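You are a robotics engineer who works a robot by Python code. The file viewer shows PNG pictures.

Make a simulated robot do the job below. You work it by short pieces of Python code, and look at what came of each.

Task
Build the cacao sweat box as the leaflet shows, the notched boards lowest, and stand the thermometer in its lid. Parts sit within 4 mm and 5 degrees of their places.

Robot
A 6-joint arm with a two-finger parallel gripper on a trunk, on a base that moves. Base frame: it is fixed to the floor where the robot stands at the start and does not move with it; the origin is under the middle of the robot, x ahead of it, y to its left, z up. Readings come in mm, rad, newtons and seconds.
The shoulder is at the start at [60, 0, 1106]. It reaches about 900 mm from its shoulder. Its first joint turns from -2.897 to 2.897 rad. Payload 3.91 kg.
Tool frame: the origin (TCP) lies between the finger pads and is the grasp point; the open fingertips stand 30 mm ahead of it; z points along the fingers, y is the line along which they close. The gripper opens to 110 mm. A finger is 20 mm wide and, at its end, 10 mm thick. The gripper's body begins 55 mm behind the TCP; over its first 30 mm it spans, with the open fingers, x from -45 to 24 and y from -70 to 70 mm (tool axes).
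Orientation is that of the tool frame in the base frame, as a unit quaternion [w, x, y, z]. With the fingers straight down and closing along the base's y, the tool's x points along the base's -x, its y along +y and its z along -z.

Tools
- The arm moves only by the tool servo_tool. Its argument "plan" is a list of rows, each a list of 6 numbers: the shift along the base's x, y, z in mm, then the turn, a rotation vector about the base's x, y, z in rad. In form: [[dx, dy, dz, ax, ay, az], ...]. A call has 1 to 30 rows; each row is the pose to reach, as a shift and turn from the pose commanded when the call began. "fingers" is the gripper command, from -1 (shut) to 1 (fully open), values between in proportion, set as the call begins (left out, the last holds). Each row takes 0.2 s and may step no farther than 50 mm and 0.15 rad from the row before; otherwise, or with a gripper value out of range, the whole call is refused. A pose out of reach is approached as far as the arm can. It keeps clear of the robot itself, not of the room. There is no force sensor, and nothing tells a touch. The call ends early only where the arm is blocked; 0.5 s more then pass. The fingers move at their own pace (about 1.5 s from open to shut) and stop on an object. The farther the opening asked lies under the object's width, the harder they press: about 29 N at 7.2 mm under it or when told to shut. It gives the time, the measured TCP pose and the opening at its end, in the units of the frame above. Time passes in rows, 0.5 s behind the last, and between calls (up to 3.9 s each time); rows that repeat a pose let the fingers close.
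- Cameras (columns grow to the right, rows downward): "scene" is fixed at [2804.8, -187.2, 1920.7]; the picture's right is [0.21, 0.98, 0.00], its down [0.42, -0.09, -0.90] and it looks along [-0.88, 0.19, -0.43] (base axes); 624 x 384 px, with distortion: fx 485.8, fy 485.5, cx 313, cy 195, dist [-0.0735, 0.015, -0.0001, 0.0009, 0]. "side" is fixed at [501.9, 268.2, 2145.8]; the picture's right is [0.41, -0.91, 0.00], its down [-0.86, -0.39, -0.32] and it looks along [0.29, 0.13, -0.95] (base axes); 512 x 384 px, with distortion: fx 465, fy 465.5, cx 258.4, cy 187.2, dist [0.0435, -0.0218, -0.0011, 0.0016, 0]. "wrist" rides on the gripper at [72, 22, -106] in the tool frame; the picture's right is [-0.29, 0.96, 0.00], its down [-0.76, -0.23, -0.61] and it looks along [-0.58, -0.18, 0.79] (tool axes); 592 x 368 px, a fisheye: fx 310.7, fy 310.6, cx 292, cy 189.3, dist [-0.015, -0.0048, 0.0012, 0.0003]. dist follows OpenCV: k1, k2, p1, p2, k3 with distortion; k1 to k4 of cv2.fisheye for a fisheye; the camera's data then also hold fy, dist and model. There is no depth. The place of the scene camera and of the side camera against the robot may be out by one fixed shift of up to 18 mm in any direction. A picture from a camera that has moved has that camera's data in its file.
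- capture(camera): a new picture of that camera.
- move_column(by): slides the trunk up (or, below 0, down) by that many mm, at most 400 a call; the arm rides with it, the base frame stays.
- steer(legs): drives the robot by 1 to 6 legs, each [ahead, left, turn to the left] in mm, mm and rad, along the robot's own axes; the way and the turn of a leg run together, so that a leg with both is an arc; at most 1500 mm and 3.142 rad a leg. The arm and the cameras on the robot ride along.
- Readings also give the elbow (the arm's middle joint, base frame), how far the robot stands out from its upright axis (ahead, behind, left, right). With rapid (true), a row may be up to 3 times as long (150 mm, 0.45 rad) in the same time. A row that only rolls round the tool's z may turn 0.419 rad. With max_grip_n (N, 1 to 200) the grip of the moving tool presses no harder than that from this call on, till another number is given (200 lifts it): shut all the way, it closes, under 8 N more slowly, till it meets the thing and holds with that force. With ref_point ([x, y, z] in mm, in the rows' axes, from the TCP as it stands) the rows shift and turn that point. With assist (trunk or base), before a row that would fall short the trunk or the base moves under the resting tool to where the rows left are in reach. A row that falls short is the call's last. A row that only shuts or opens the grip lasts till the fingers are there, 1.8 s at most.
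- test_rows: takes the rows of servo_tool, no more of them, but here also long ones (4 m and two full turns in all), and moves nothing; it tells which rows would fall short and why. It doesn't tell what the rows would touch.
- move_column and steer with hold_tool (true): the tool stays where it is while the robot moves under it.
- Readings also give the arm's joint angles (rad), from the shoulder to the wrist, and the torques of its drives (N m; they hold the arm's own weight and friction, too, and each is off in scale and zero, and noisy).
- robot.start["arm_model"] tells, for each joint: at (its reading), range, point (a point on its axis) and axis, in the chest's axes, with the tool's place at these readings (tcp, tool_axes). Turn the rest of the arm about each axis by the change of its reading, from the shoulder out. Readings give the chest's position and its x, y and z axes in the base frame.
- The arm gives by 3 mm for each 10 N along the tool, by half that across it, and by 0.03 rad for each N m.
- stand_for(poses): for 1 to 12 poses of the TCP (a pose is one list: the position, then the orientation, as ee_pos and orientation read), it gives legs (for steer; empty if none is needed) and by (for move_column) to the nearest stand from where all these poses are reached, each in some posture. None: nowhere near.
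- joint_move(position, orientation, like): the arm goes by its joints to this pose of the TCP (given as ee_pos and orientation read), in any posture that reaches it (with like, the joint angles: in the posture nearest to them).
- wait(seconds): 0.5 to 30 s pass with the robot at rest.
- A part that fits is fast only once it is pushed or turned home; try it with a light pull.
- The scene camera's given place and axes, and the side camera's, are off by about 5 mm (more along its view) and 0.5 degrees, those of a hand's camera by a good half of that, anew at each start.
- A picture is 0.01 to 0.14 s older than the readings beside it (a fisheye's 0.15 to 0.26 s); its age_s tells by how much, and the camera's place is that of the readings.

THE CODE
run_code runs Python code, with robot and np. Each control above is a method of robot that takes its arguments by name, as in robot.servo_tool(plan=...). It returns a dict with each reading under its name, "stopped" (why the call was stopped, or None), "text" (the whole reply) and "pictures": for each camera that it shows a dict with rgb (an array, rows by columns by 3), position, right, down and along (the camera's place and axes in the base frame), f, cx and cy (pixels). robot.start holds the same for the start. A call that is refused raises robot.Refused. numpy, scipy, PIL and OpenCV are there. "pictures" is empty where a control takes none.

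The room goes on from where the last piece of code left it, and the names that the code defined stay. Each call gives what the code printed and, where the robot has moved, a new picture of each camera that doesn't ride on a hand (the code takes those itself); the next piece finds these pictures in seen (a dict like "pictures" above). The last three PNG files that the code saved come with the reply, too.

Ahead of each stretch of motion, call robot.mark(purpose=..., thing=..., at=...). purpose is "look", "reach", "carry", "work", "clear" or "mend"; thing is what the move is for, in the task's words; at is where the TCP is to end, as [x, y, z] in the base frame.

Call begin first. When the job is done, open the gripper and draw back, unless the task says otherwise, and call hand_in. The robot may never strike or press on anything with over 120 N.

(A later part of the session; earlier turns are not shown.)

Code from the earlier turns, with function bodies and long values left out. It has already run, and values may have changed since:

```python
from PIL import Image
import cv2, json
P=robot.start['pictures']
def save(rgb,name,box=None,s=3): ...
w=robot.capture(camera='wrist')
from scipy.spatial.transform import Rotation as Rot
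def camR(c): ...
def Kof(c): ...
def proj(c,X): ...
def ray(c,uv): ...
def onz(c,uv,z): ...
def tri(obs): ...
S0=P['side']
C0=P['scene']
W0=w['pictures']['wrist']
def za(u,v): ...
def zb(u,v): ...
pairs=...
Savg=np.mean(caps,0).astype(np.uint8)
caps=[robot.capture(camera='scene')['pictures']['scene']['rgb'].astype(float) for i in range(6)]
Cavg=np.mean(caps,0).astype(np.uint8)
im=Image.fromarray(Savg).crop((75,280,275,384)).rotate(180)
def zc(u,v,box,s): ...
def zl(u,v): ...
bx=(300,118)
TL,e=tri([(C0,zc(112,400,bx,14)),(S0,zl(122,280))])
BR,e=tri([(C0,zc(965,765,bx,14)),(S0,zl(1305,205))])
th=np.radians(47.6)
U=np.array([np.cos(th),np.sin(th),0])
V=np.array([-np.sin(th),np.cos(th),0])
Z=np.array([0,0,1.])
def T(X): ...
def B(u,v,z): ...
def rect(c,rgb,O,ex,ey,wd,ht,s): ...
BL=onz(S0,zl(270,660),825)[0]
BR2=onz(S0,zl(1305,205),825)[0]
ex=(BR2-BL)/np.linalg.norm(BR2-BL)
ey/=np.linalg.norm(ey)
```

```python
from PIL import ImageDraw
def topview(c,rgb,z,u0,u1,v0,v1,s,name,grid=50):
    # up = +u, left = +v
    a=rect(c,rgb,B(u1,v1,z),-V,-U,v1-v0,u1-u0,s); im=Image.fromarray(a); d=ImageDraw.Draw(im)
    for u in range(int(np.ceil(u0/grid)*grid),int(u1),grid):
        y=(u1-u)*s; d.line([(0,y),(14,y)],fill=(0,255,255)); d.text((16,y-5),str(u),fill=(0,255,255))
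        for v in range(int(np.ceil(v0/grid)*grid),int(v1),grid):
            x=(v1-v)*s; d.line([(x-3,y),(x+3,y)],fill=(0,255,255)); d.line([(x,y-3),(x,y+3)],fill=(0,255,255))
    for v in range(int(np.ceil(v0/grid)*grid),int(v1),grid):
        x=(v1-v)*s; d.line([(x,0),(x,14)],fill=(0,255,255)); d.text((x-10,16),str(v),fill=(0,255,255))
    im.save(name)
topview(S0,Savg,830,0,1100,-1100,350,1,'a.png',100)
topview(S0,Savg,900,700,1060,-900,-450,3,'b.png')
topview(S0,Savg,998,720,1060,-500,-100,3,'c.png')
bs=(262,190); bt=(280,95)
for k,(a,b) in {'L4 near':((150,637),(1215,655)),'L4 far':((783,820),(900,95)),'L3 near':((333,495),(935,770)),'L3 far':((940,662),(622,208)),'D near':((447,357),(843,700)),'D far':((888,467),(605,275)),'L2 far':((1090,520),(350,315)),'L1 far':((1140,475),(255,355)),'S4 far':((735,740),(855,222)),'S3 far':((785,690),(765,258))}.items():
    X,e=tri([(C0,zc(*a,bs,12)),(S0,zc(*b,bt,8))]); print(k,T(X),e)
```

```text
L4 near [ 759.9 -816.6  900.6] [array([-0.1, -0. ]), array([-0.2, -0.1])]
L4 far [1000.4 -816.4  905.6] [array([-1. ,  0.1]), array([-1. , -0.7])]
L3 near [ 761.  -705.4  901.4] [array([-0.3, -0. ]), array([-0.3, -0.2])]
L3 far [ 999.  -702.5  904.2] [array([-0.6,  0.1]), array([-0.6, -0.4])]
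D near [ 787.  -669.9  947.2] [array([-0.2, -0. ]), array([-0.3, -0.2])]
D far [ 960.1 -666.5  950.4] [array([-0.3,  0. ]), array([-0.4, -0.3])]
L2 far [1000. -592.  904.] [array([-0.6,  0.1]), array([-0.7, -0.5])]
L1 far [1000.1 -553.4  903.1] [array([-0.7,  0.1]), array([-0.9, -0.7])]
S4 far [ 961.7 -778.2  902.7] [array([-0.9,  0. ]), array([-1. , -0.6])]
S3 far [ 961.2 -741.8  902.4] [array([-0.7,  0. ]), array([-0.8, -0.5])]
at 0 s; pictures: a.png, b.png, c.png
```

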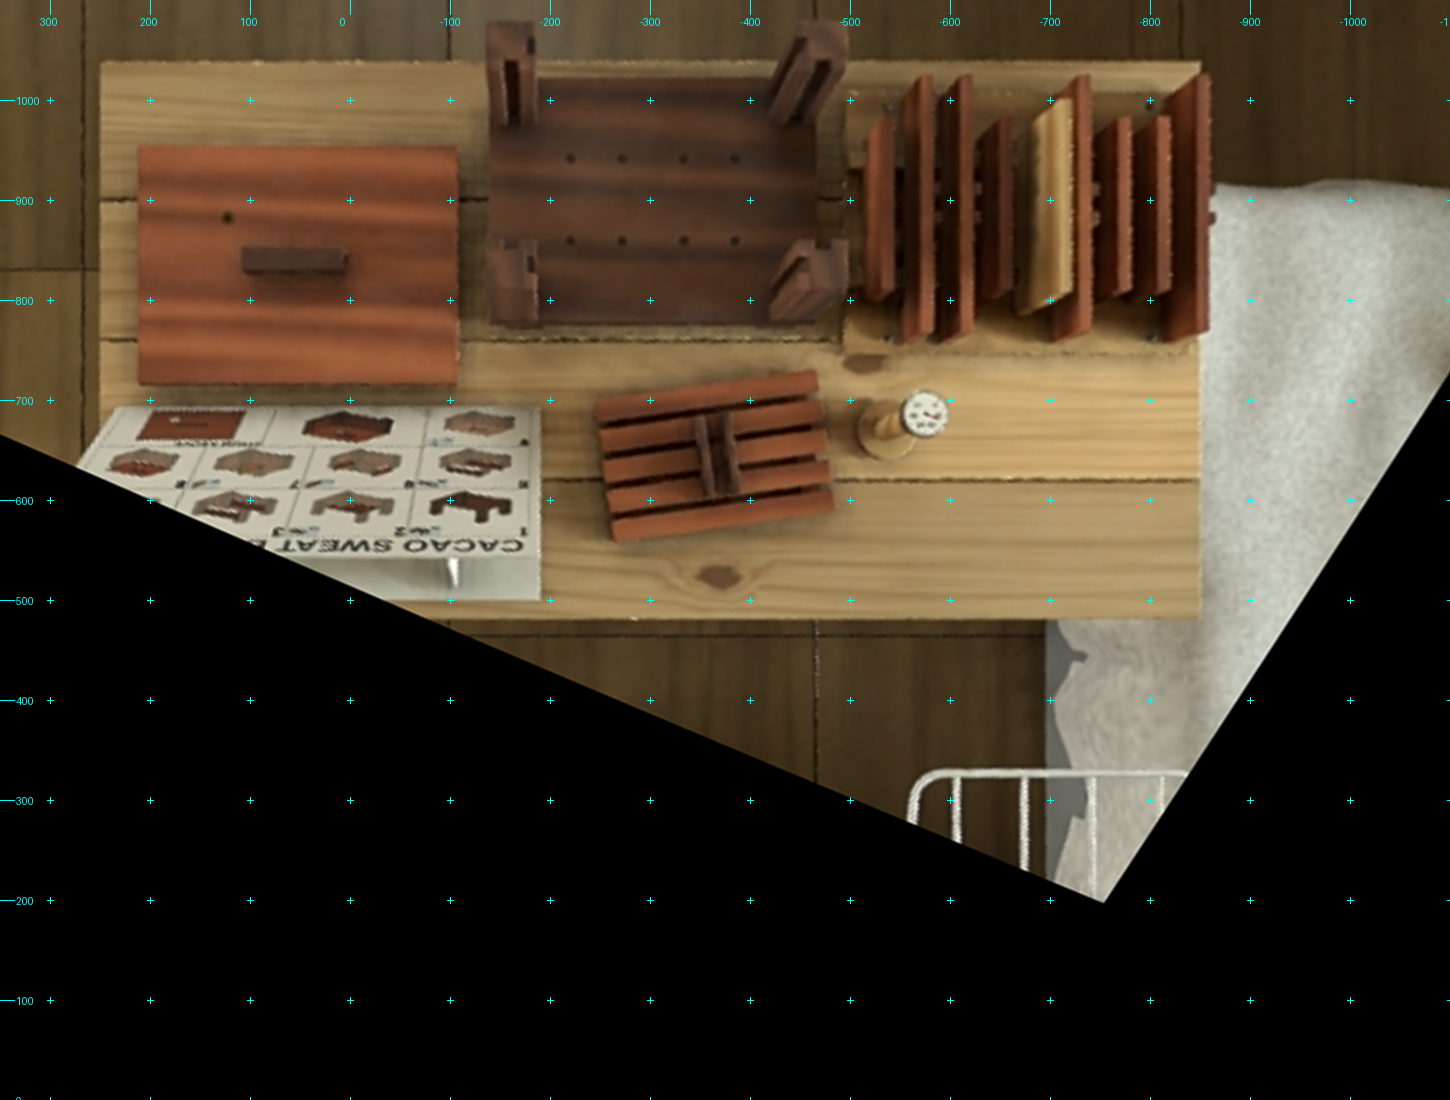

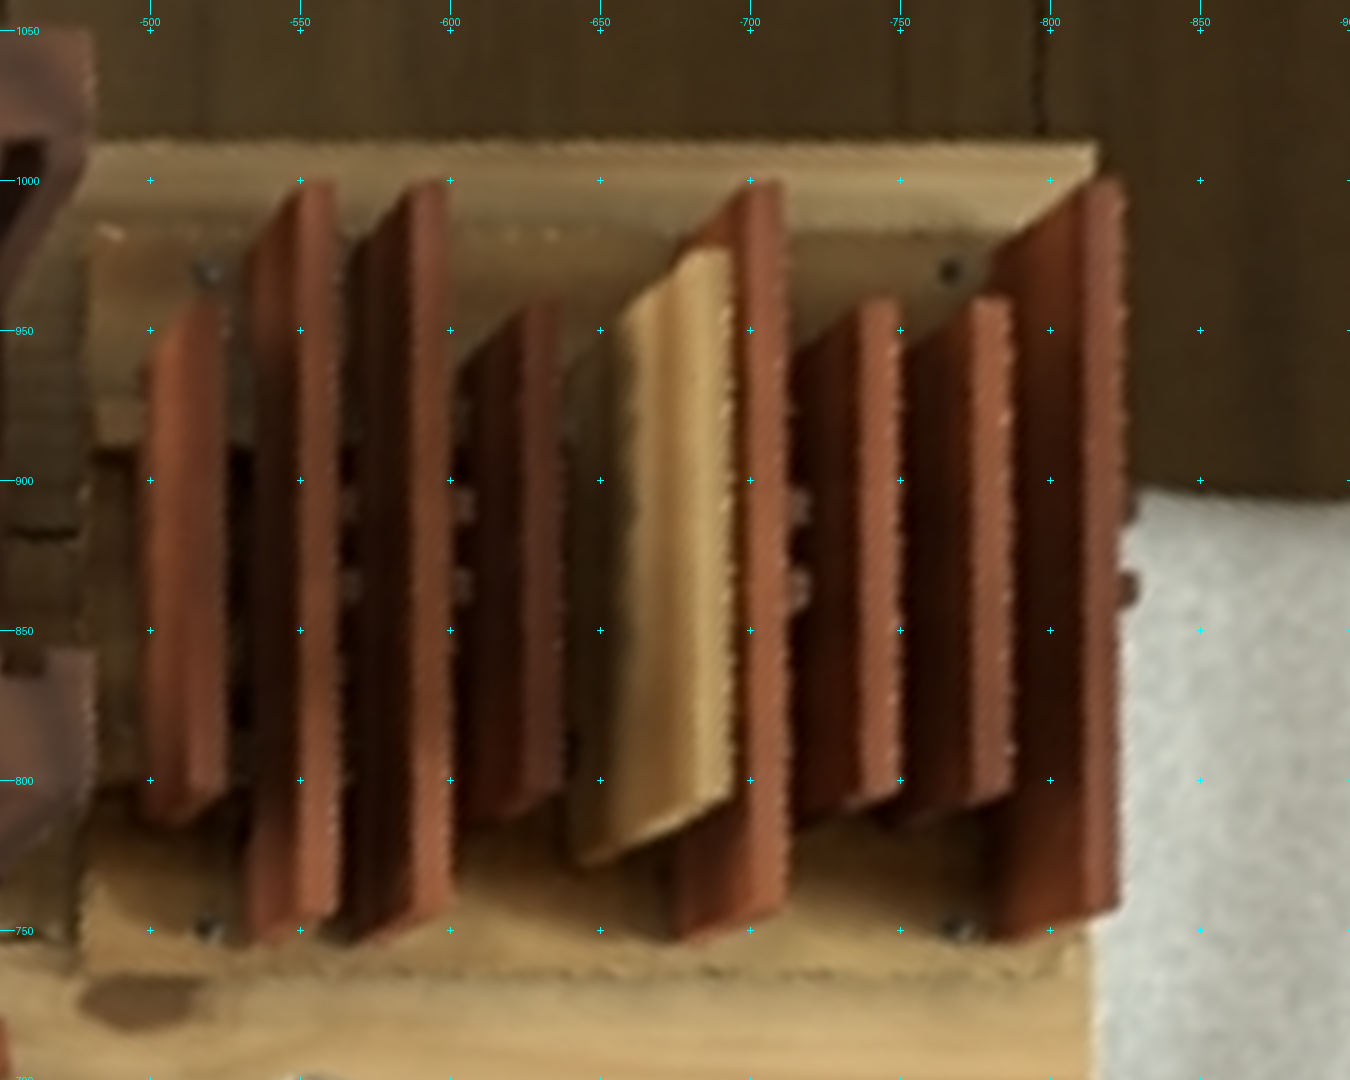

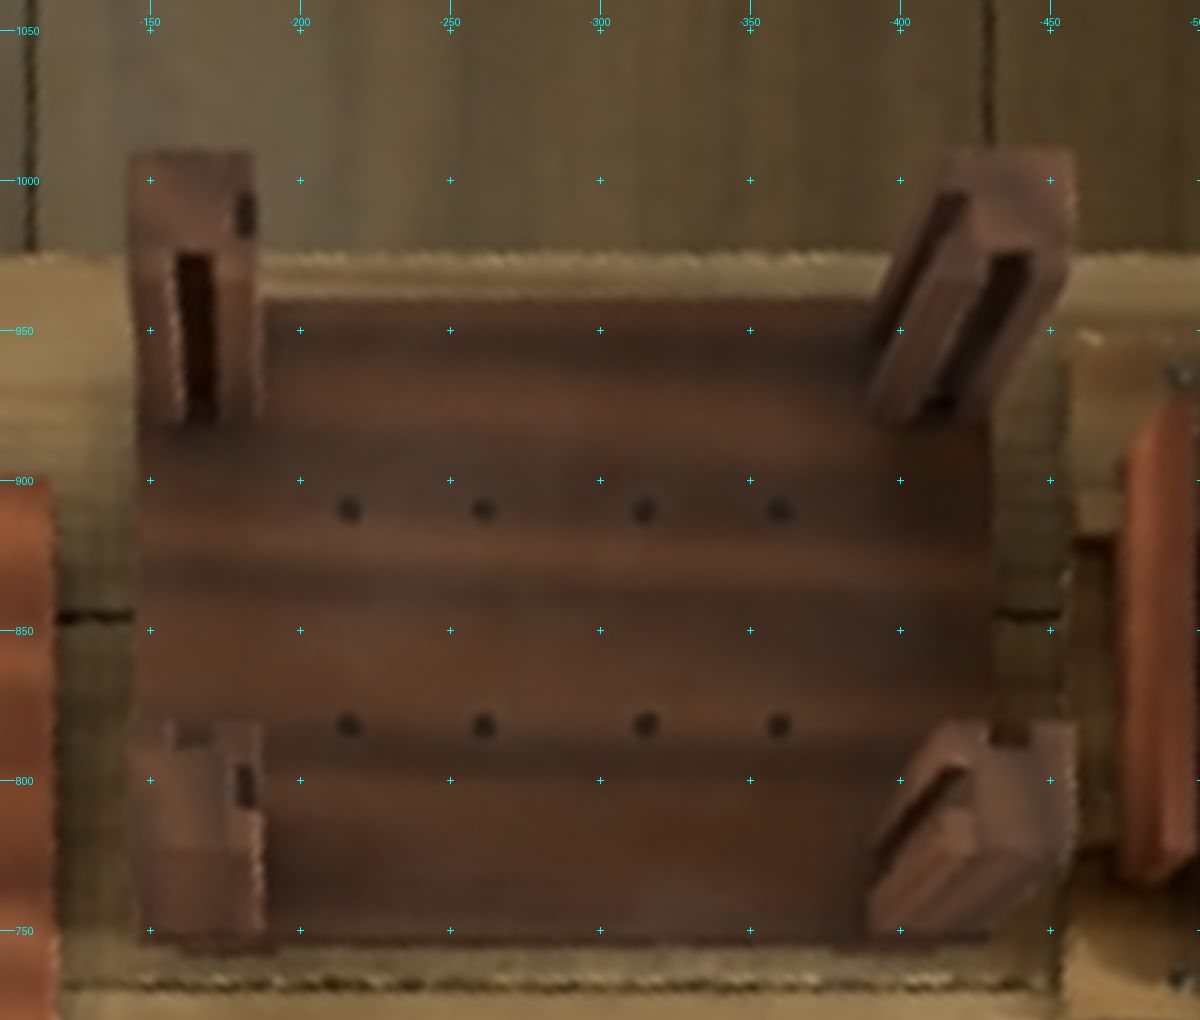

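```python
topview(C0,Cavg,0,-1000,2800,-1800,2400,0.33,'a.png',200)
topview(S0,Savg,0,400,2800,-1600,1400,0.45,'b.png',200)
save(Cavg,'c.png',None,2.4)
def quat(R): q=Rot.from_matrix(R).as_quat(); return [q[3],q[0],q[1],q[2]]
def Rq(q): return Rot.from_quat([q[1],q[2],q[3],q[0]]).as_matrix()
def Rdown(xdir):
    x=np.array(xdir,float); x/=np.linalg.norm(x); z=-Z; return np.c_[x,np.cross(z,x),z]
poses=[list(B(880,-816,900))+quat(Rdown(U)),list(B(988,-300,930))+quat(Rdown(V)),list(B(798,-300,1100))+quat(Rdown(V)),list(B(645,-360,860))+quat(Rdown(U)),list(B(673,-537,1100))+quat(Rdown(U)),list(B(835,55,880))+quat(Rdown(V))]
r=robot.stand_for(poses=[[float(x) for x in p] for p in poses]); print(r)
```

```text
{'stopped': None, 'text': 'legs: None\nby: None', 'legs': None, 'by': None, 'pictures': {}}
at 0 s; pictures: scene, side, a.png, b.png, c.png
```

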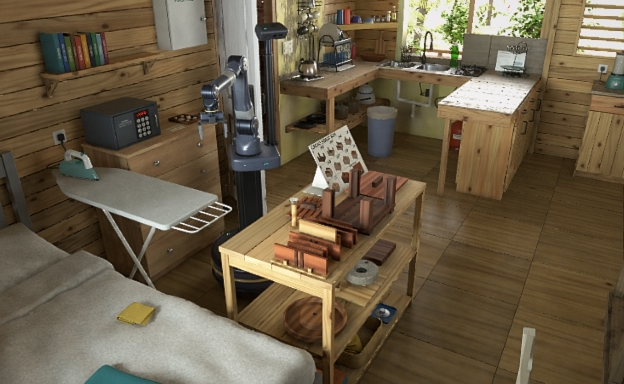

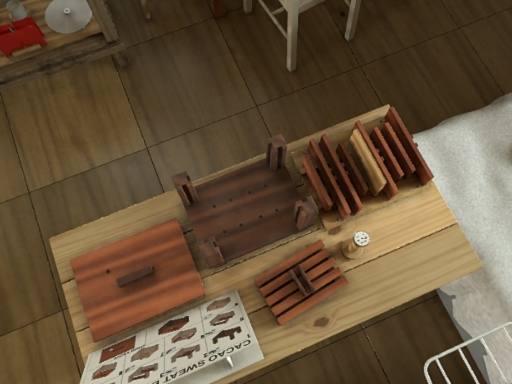

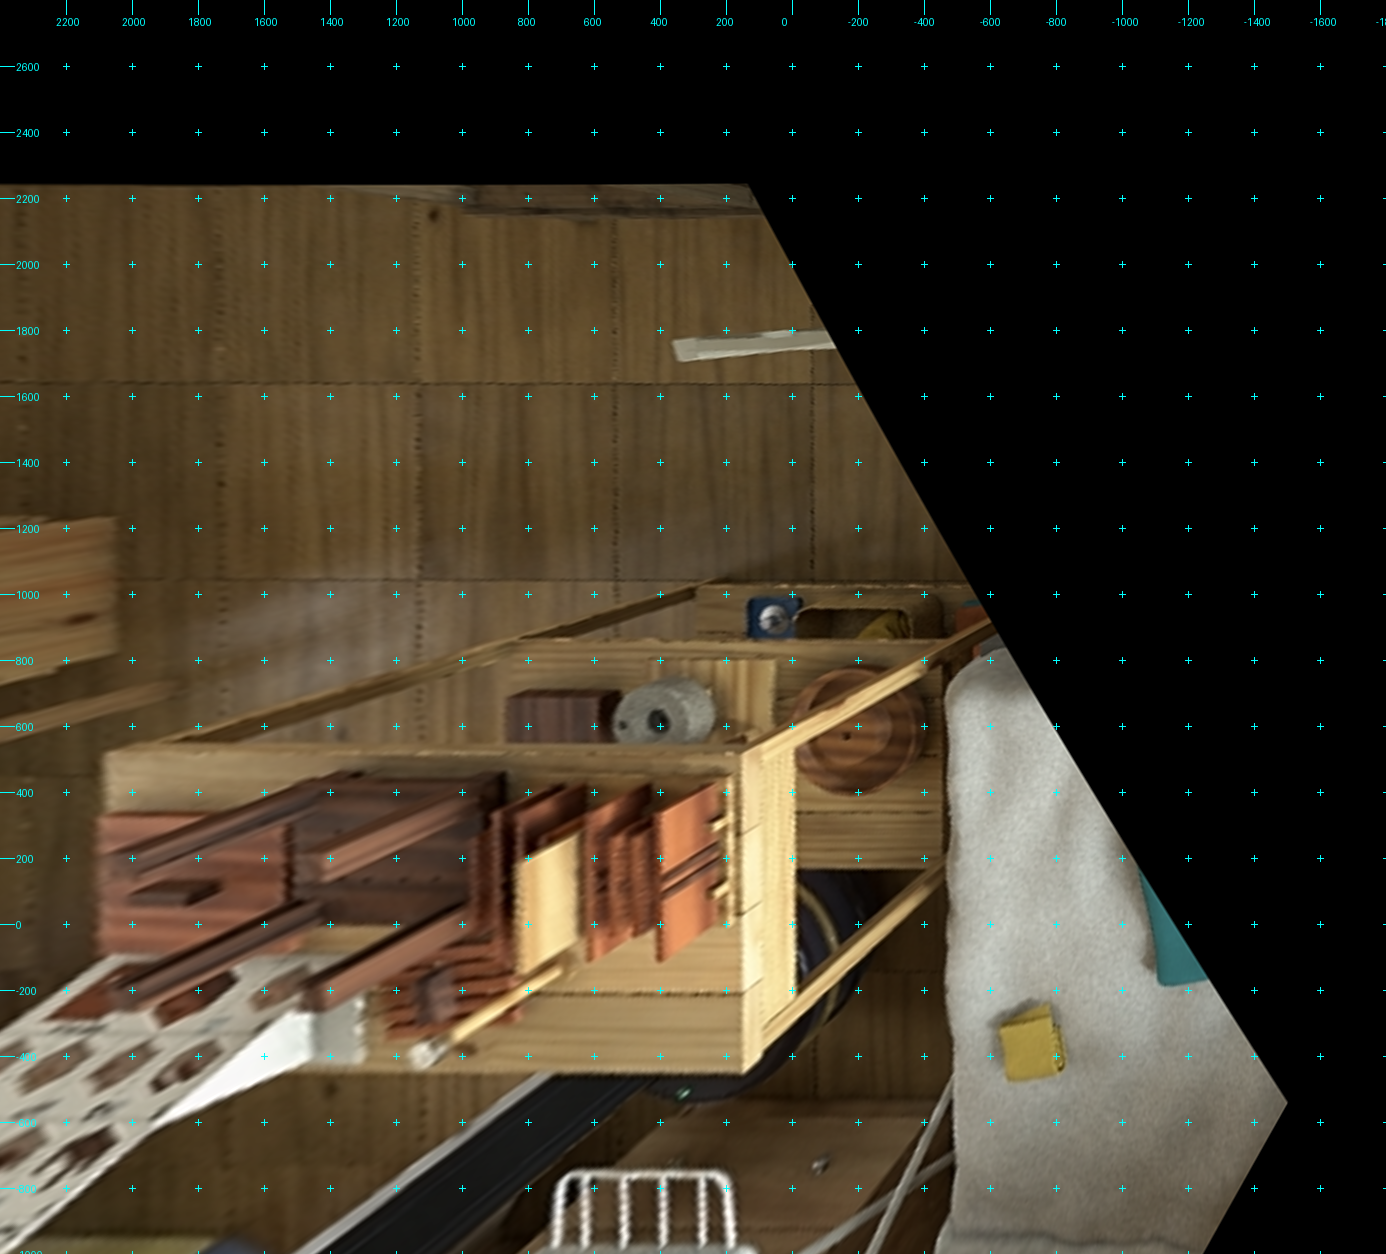

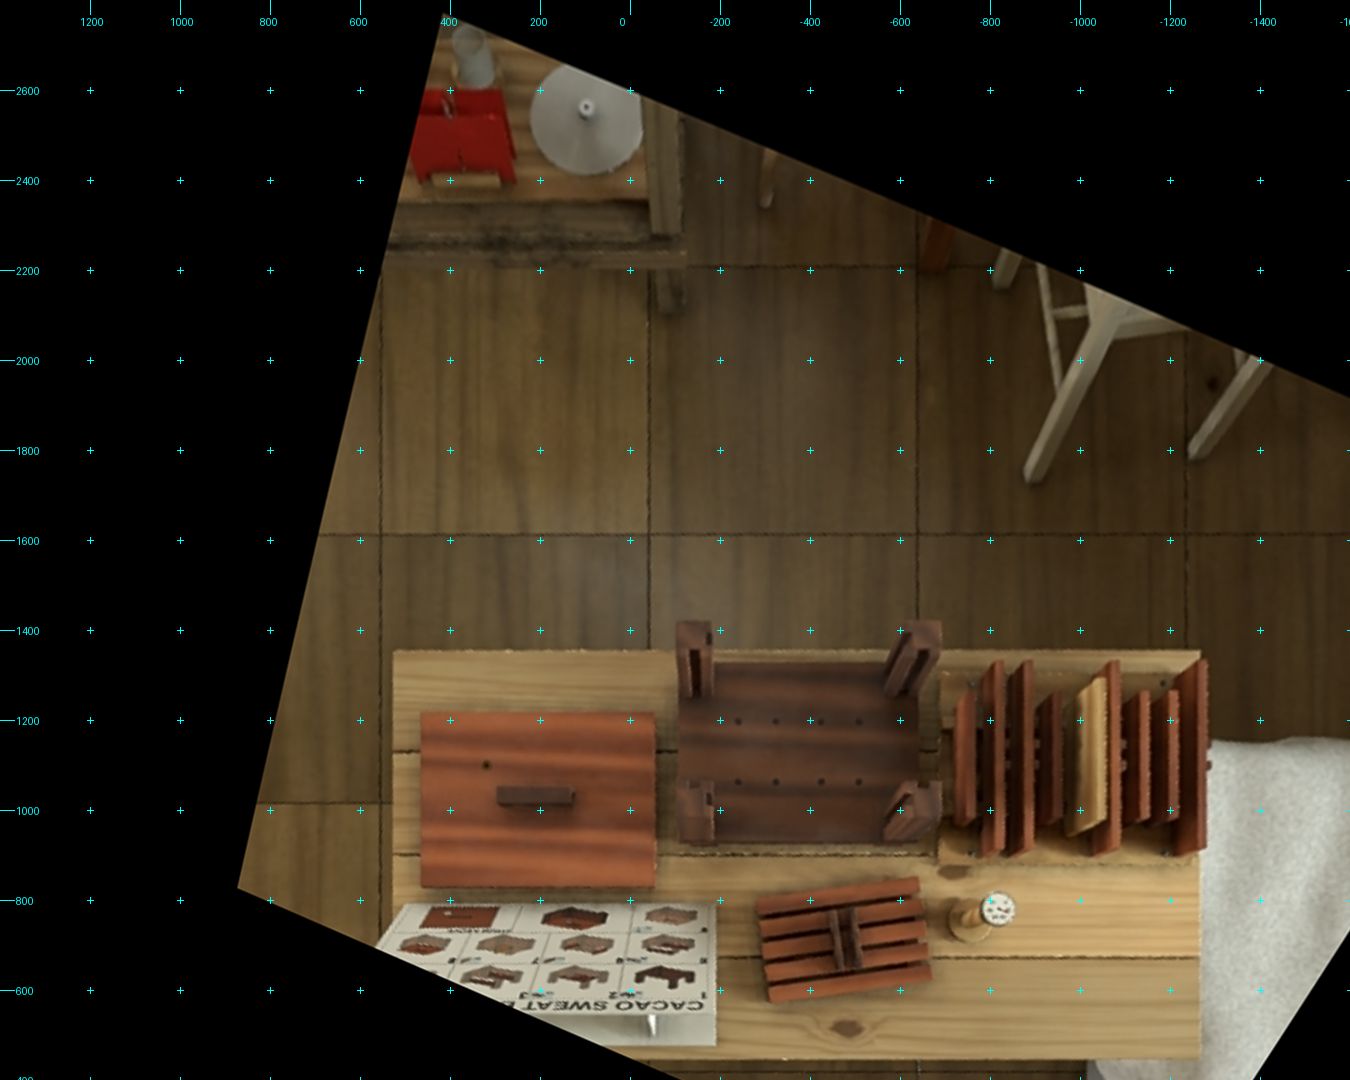

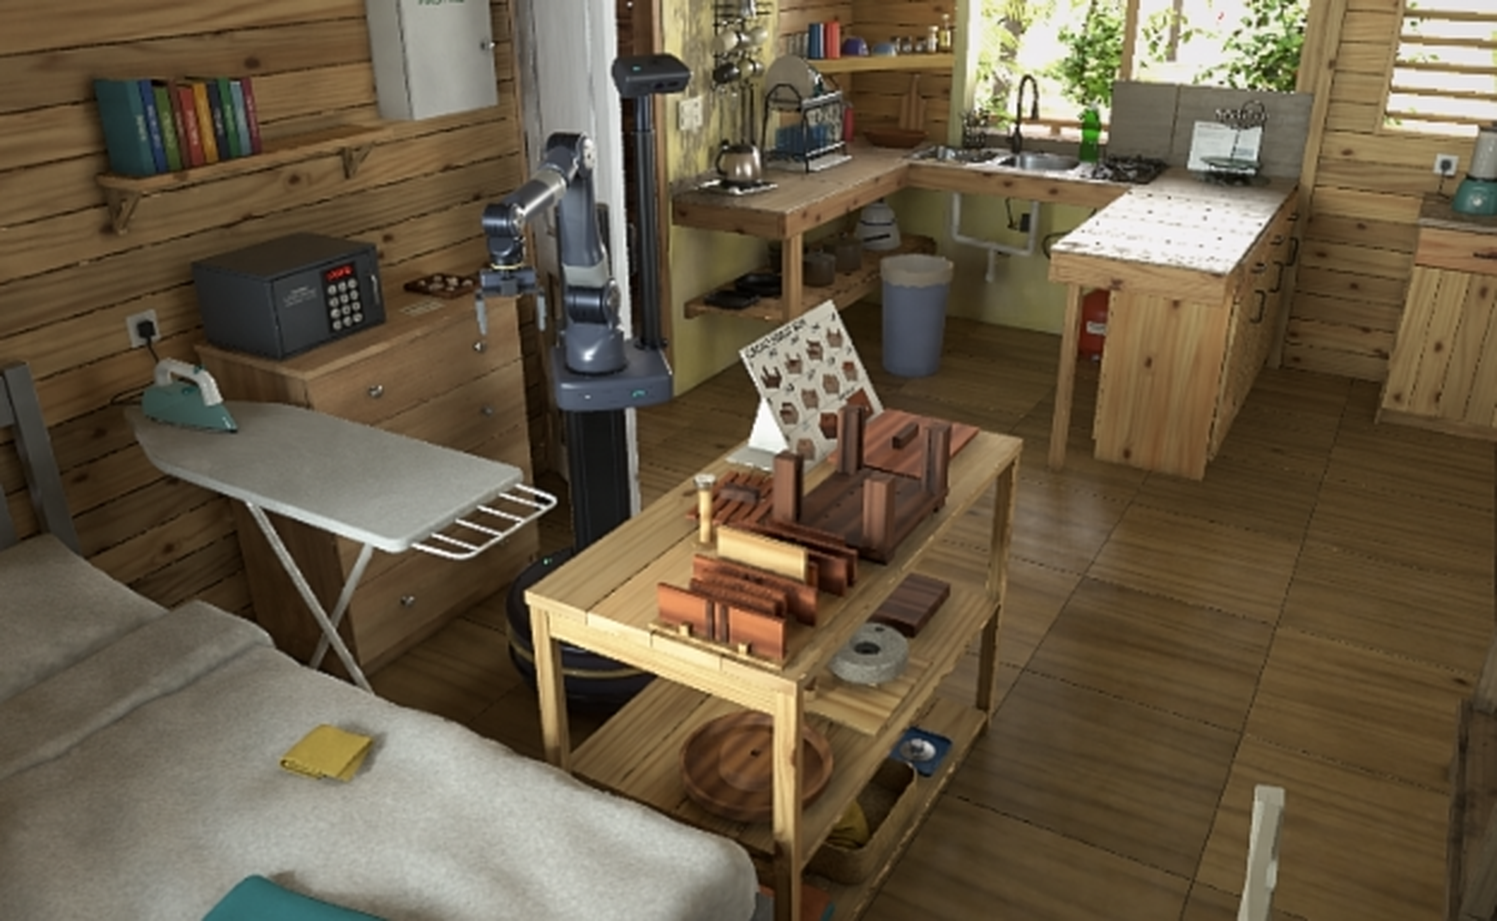

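```python
caps=[robot.capture(camera='side')['pictures']['side']['rgb'].astype(float) for i in range(12)]
Savg_f=np.mean(caps,0)
G=(255*np.clip(Savg_f/200,0,1)**0.55).astype(np.uint8)
rows=[]
for vv in [-519,-556,-593,-631,-668,-705,-743,-780,-817]:
    rows.append(rect(S0,G,B(1020,vv+6,910),-U,-Z,280,100,1.5))
Image.fromarray(np.vstack([np.hstack(rows[i*3:i*3+3]) for i in range(3)])).save('a.png')
save(G,'c.png',(290,100,440,230),9)
R=Rq(robot.start['orientation']); p=np.array(robot.start['ee_pos'])
pts=[p+R@np.array([x,y,z]) for x,y,z in [(0,60,30),(0,-60,30),(0,70,-55),(0,-70,-55)]]
im=Image.fromarray(Cavg).crop((180,80,240,150)).resize((900,1050),Image.LANCZOS); d=ImageDraw.Draw(im)
for q in proj(C0,pts):
    x,y=(q[0]-180+.5)*15,(q[1]-80+.5)*15; d.ellipse([x-4,y-4,x+4,y+4],outline=(255,0,0))
im.save('b.png')
# wrist vs side on the grate corner and the leaflet foot
for name,uv,z in [('grate corner',(1082,176),832),('foot corner',(1085,77),822)]:
    print(name,T(onz(W0,zc(*uv,(0,0),2),z)))
print(T(onz(S0,zb(750,706),832)),T(onz(S0,zb(703,805),822)))
```

```text
grate corner [[ 582.4 -261.4  832. ]]
foot corner [[ 525.  -182.1  822. ]]
[[ 559.8 -262.1  832. ]] [[ 499.9 -190.1  822. ]]
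at 0 s; pictures: a.png, c.png, b.png
```

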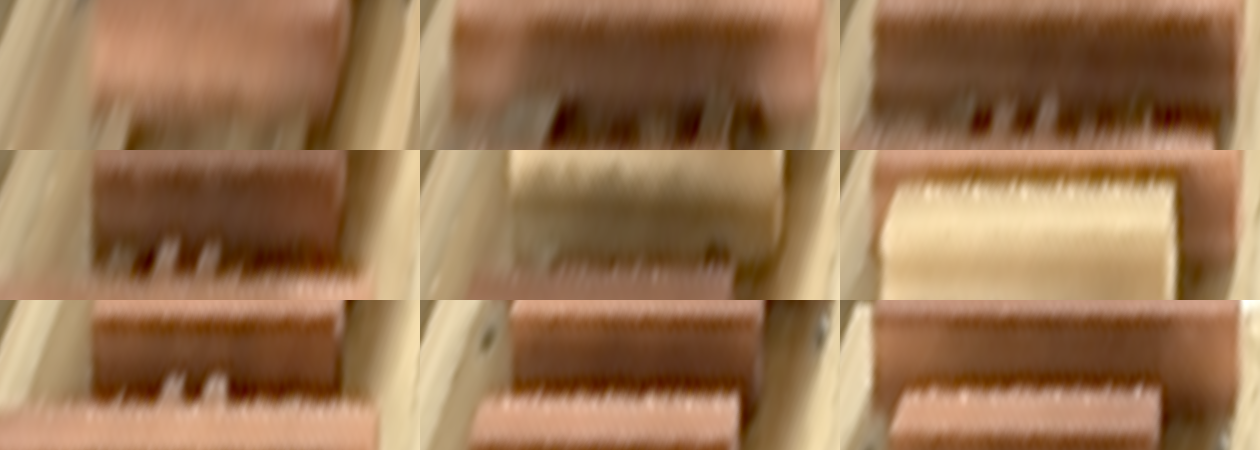

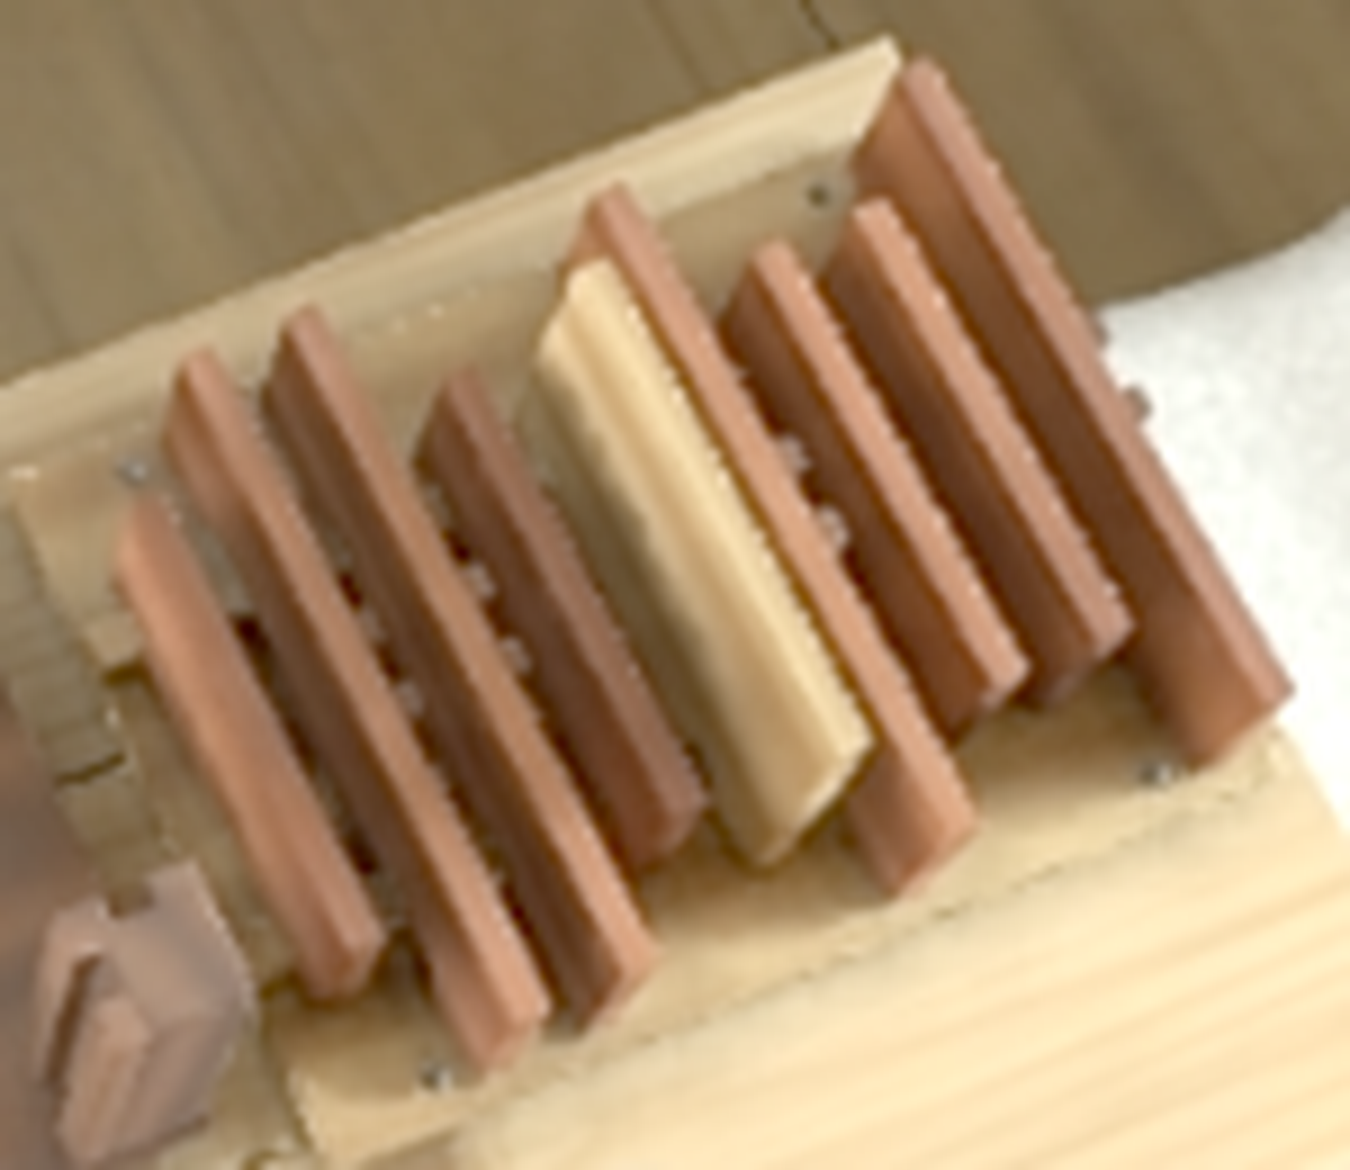

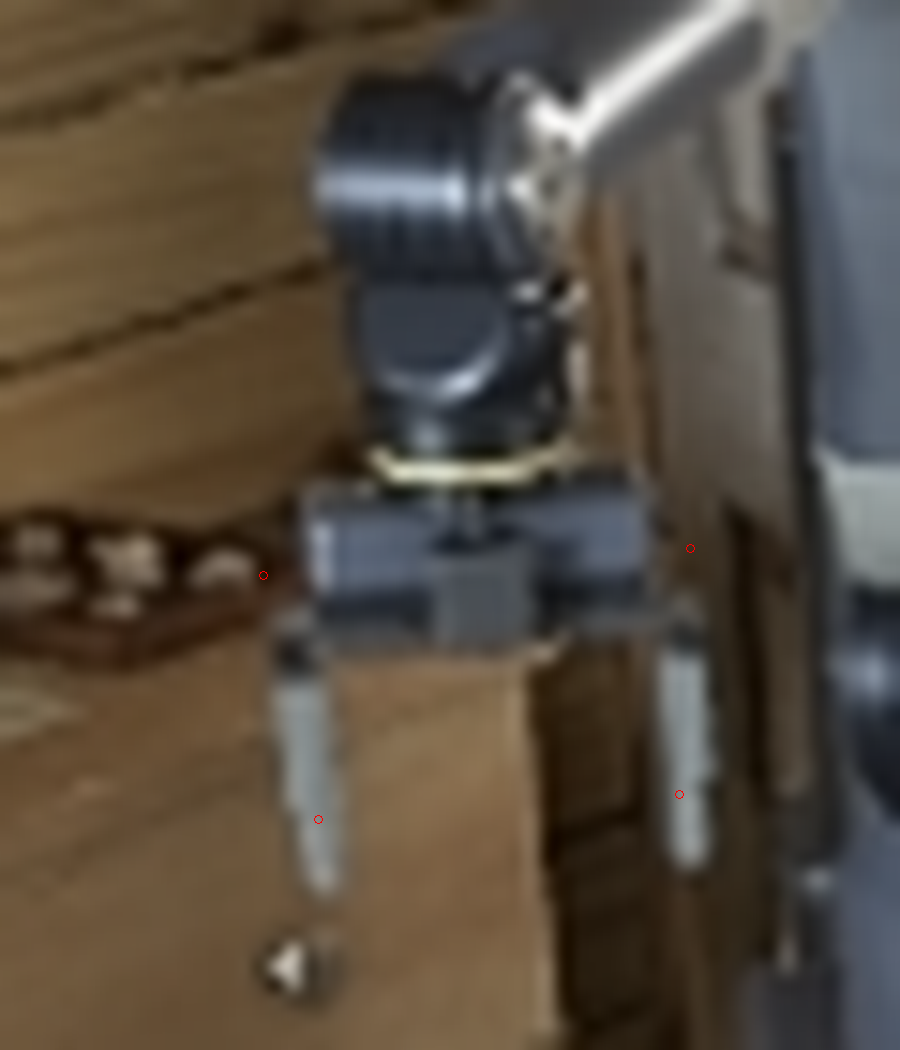

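```python
def leg_to(p0,h0,p1,dh):
    d=np.array(p1[:2])-np.array(p0[:2]); c,s=np.cos(h0),np.sin(h0); db=np.array([c*d[0]+s*d[1],-s*d[0]+c*d[1]])
    if abs(dh)<1e-6: return [float(db[0]),float(db[1]),0.]
    a=np.sin(dh)/dh; b=(1-np.cos(dh))/dh; l=np.linalg.solve([[a,-b],[b,a]],db); return [float(l[0]),float(l[1]),float(dh)]
def sim(p0,h0,legs):
    p=np.array(p0[:2],float);h=h0;out=[]
    for l in legs:
        for i in range(100):
            hh=h+l[2]/200; c,s=np.cos(hh),np.sin(hh); p=p+np.array([c*l[0]-s*l[1],s*l[0]+c*l[1]])/100; h+=l[2]/100; out.append([*p,h])
    return np.array(out)
HF=th-np.pi
way=[(B(0,0,0),0.),(B(300,660,0),-0.45),(B(1240,680,0),-1.15),(B(1440,-120,0),HF+1.6)]
legs=[];p=np.array([3.8,-1.5]);h=0.002
for q,dh in way[1:]:
    legs.append(leg_to(p,h,q,dh)); p=q[:2]; h+=dh
print(legs,h,HF)
o=sim([3.8,-1.5],0.002,legs); tu=T(np.c_[o[:,:2],0*o[:,0]])
du=np.maximum(np.maximum(482-tu[:,0],tu[:,0]-1040),0); dv=np.maximum(np.maximum(-850-tu[:,1],tu[:,1]-250),0)
cl=np.hypot(du,dv)-296
hand=o[:,:2]+np.c_[418*np.cos(o[:,2])+195*np.sin(o[:,2]),418*np.sin(o[:,2])-195*np.cos(o[:,2])]
print(np.c_[tu[::15,:2],cl[::15],T(np.c_[hand,0*o[:,0]])[::15,:2]], cl.min())
```

```text
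[[-433.131004412652, 592.6313988518392, -0.45], [-297.81167057530206, 948.4350186277533, -1.15], [94.49317130203322, 836.9232200519177, -0.7108159296404923]] -2.308815929640492 -2.3108159296404924
[[   2.9    3.4  183.1  139.7 -437.1]
 [  28.6  110.4  157.4  135.4 -338.3]
 [  61.5  215.5  124.5  137.8 -239.4]
 [ 101.4  318.1   90.6  146.8 -140.9]
 [ 148.2  417.7   77.6  162.5  -43.3]
 [ 201.5  514.    89.2  184.7   53.1]
 [ 261.2  606.5  123.3  213.3  147.8]
 [ 350.5  691.8  164.9  252.7  241. ]
 [ 485.1  755.3  209.3  311.5  328. ]
 [ 628.7  794.9  248.9  384.3  403.7]
 [ 777.   809.1  263.1  469.1  465.7]
 [ 925.5  797.8  251.8  563.2  512.3]
 [1069.8  761.1  215.9  663.9  542. ]
 [1205.7  700.1  183.7  768.2  554. ]
 [1289.3  601.6  135.   837.1  510.8]
 [1346.4  488.9   92.5  887.1  446.8]
 [1391.1  370.9   75.3  929.9  377.8]
 [1423.1  248.7   87.1  965.2  304.7]
 [1441.8  123.8  105.8  992.5  228.2]
 [1447.2   -2.4  111.2 1011.5  149.3]] 75.21587202827152
at 0 s; pictures: none, as the robot has not moved
```

```python
def show(r):
    R=Rq(r['orientation']); x=T(R[:,0]); z=T(R[:,2]); rb=r['robot x, y, heading']
    print('t',r['clock'],'stop',r['stopped'],'tcp',T(r['ee_pos']),'yaw %.2f'%np.degrees(np.arctan2(x[1],x[0])),'tilt(u,v) %.2f %.2f'%(np.degrees(z[0]),np.degrees(z[1])),'gap',r['finger_gap'],'base',T([rb[0],rb[1],0])[:2],'%.3f'%rb[2])
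    print('   j',r['joint angles'],'tq',r['joint torques'],'trunk',r['trunk travel left (down, up)'])
WV=[]
def wcap(name=None,n=4,s=2.4):
    rs=[robot.capture(camera='wrist') for i in range(n)]
    c=dict(rs[-1]['pictures']['wrist']); c['rgbf']=np.mean([r['pictures']['wrist']['rgb'].astype(float) for r in rs],0); c['rgb']=c['rgbf'].round().astype(np.uint8)
    c['r']={k:v for k,v in rs[-1].items() if k!='pictures'}
    WV.append(c)
    if name: save(c['rgb'],name,None,s)
    return c
robot.mark(purpose='reach',thing='the cacao sweat box parts and the leaflet, from the table front',at=[float(x) for x in B(1022,75,1184)])
r=robot.steer(legs=legs); show(r); print(r['text'])
c=wcap('a.png'); print(c['r'].keys())
```

```text
t 12.9 stop None tcp [1020.4   81.4 1185.9] yaw -0.06 tilt(u,v) 0.00 0.00 gap 110.0 base [1436.3 -114. ] -2.316
   j [0.501, 0.293, 0.0, 1.403, 0.0, 1.443, -0.501] tq [-0.08, -10.67, -0.46, -7.24, 0.06, 0.05, -0.04] trunk [-546.0, 44.0]
clock: 12.9
ee_pos: [628.0, 808.4, 1185.9]
orientation: [0.0, 0.915, 0.403, 0.0]
finger_gap: 110.0
joint angles: [0.501, 0.293, 0.0, 1.403, 0.0, 1.443, -0.501]
joint torques: [-0.08, -10.67, -0.46, -7.24, 0.06, 0.05, -0.04]
elbow: [936.0, 913.1, 1464.4]
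trunk travel left (down, up): [-546.0, 44.0]
robot x, y, heading: [1052.7, 983.8, -2.316]
stands out: [469.0, 296.0, 296.0, 296.0]
chest position: [1053.0, 985.2, 1105.1]
chest axes: [[-0.675, -0.7379, -0.0004], [0.7379, -0.675, 0.0], [-0.0003, -0.0003, 1.0]]
cut short: leg 2
dict_keys(['stopped', 'text', 'taken'])
at 13 s; pictures: scene, side, a.png
```

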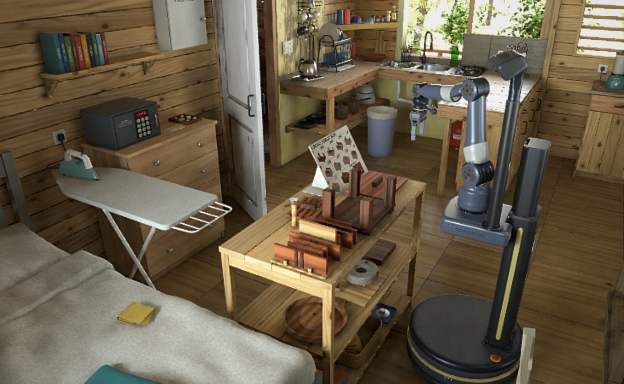

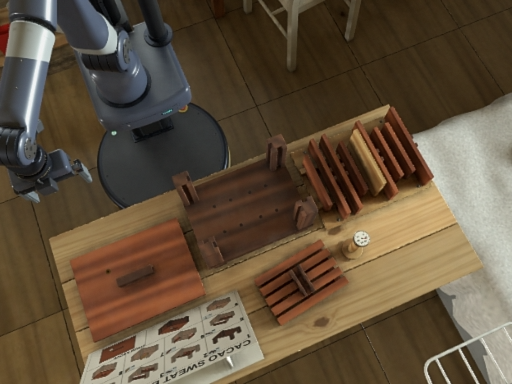

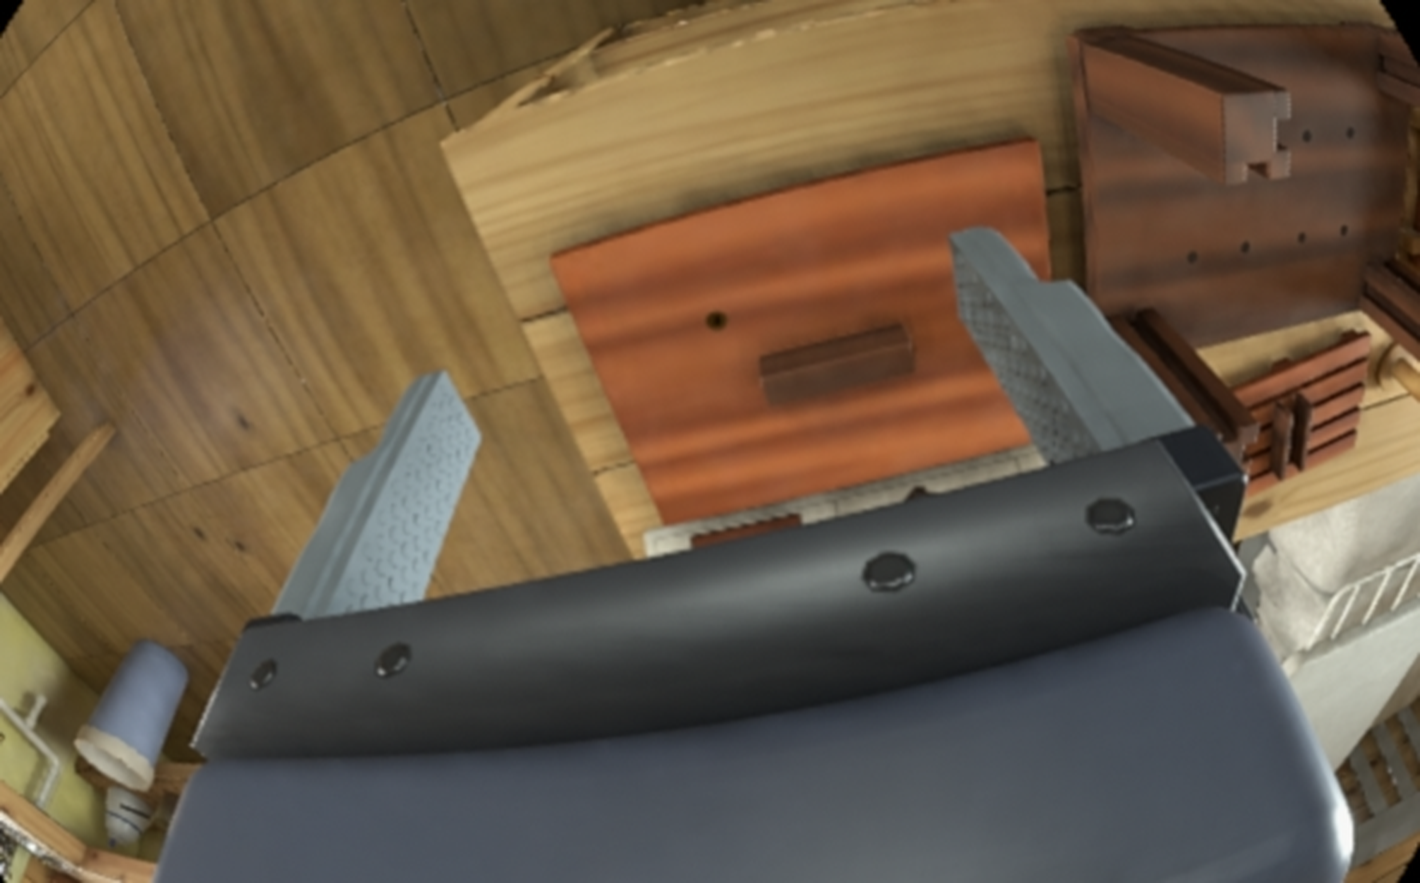

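```python
s1=np.mean([robot.capture(camera='side')['pictures']['side']['rgb'].astype(float) for i in range(4)],0)
df=np.abs(s1-Savg_f).mean(2); print('diff table', df[200:384,60:480].mean(), df[100:260,290:480].mean())
print(c['r']); print({k:v for k,v in c.items() if k not in('rgb','rgbf','r')})
R=Rq(r['orientation']); print('cam in tool',R.T@(c['position']-r['ee_pos']), (camR(c)@R).round(4).tolist())
R0=Rq(robot.start['orientation']); print('cam in tool',R0.T@(W0['position']-robot.start['ee_pos']), (camR(W0)@R0).round(4).tolist())
W1=c
def zw(u,v,s=2.4): return zc(u,v,(0,0),s)
for k,(a,b) in {'table corner':((443,143),(58,445)),'lid corner a':((552,257),(122,515)),'lid corner b':((1036,141),(440,386)),'lid hole':((716,320),(234,544)),'lid corner c':((664,524),(192,756)),'hole':((1192,257),(584,425)),'hole4':((1344,231),(740,360)),'post':((1225,95),(428,261))}.items():
    X,e=tri([(W1,zw(*a)),(S0,zb(*b))]); print(k,T(X),e, T(onz(W1,zw(*a),840)),T(onz(S0,zb(*b),840)))
save(W1['rgb'],'a.png',(430,0,592,230),6)
save(W0['rgb'],'b.png',(470,20,592,290),5)
```

```text
diff table 5.056912453991258 1.7114418859649123
{'stopped': None, 'text': 'taken', 'taken': ''}
{'position': array([ 692.7,  848.7, 1292.4]), 'right': array([ 0.5, -0.9, -0. ]), 'down': array([-0.7, -0.4,  0.6]), 'along': array([-0.5, -0.3, -0.8]), 'f': 310.7, 'cx': 292.0, 'cy': 189.3, 'fy': 310.6, 'dist': array([-0., -0.,  0.,  0.]), 'model': 'fisheye', 'age_s': 0.231}
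cam in tool [  73.4   20.5 -106.5] [[-0.2908, 0.9568, 0.0004], [-0.7602, -0.2308, -0.6073], [-0.581, -0.177, 0.7945]]
cam in tool [  71.3   23.9 -107.9] [[-0.2908, 0.9568, 0.003], [-0.7619, -0.2297, -0.6055], [-0.5787, -0.1784, 0.7958]]
table corner [1044.2  253.8  815.9] [array([ 0.7, -0.2]), array([-0.5,  0.1])] [[1046.9  245.3  840. ]] [[1034.7  244.5  840. ]]
lid corner a [947.4 208.4 837.6] [array([ 0.2, -0.1]), array([-0.1,  0. ])] [[948.1 208.  840. ]] [[946.6 207.4 840. ]]
lid corner b [ 945.7 -110.6  851.8] [array([-1.8,  1.6]), array([ 0.7, -1.2])] [[ 943.9 -118.6  840. ]] [[ 947.  -106.7  840. ]]
lid hole [876.5 117.2 852.2] [array([ 0., -0.]), array([-0.,  0.])] [[870.4 118.8 840. ]] [[879.7 120.  840. ]]
lid corner c [714.2 206.6 852. ] [array([ 0.8, -0.3]), array([-0.7,  0.2])] [[703.5 212.4 840. ]] [[715.8 208.5 840. ]]
hole [ 850.8 -221.4  870.5] [array([-1. ,  0.9]), array([ 0.4, -0.8])] [[ 834.6 -244.1  840. ]] [[ 856.6 -220.2  840. ]]
hole4 [ 850.6 -380.3  874.8] [array([-0.9,  0.9]), array([ 0.3, -0.9])] [[ 831.9 -419.7  840. ]] [[ 857.  -383.6  840. ]]
post [1006.4 -148.5 1008.8] [array([-2.2,  2.5]), array([ 0.5, -1.5])] [[ 958.5 -278.5  840. ]] [[1072.3 -139.4  840. ]]
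at 13 s; pictures: a.png, b.png
```

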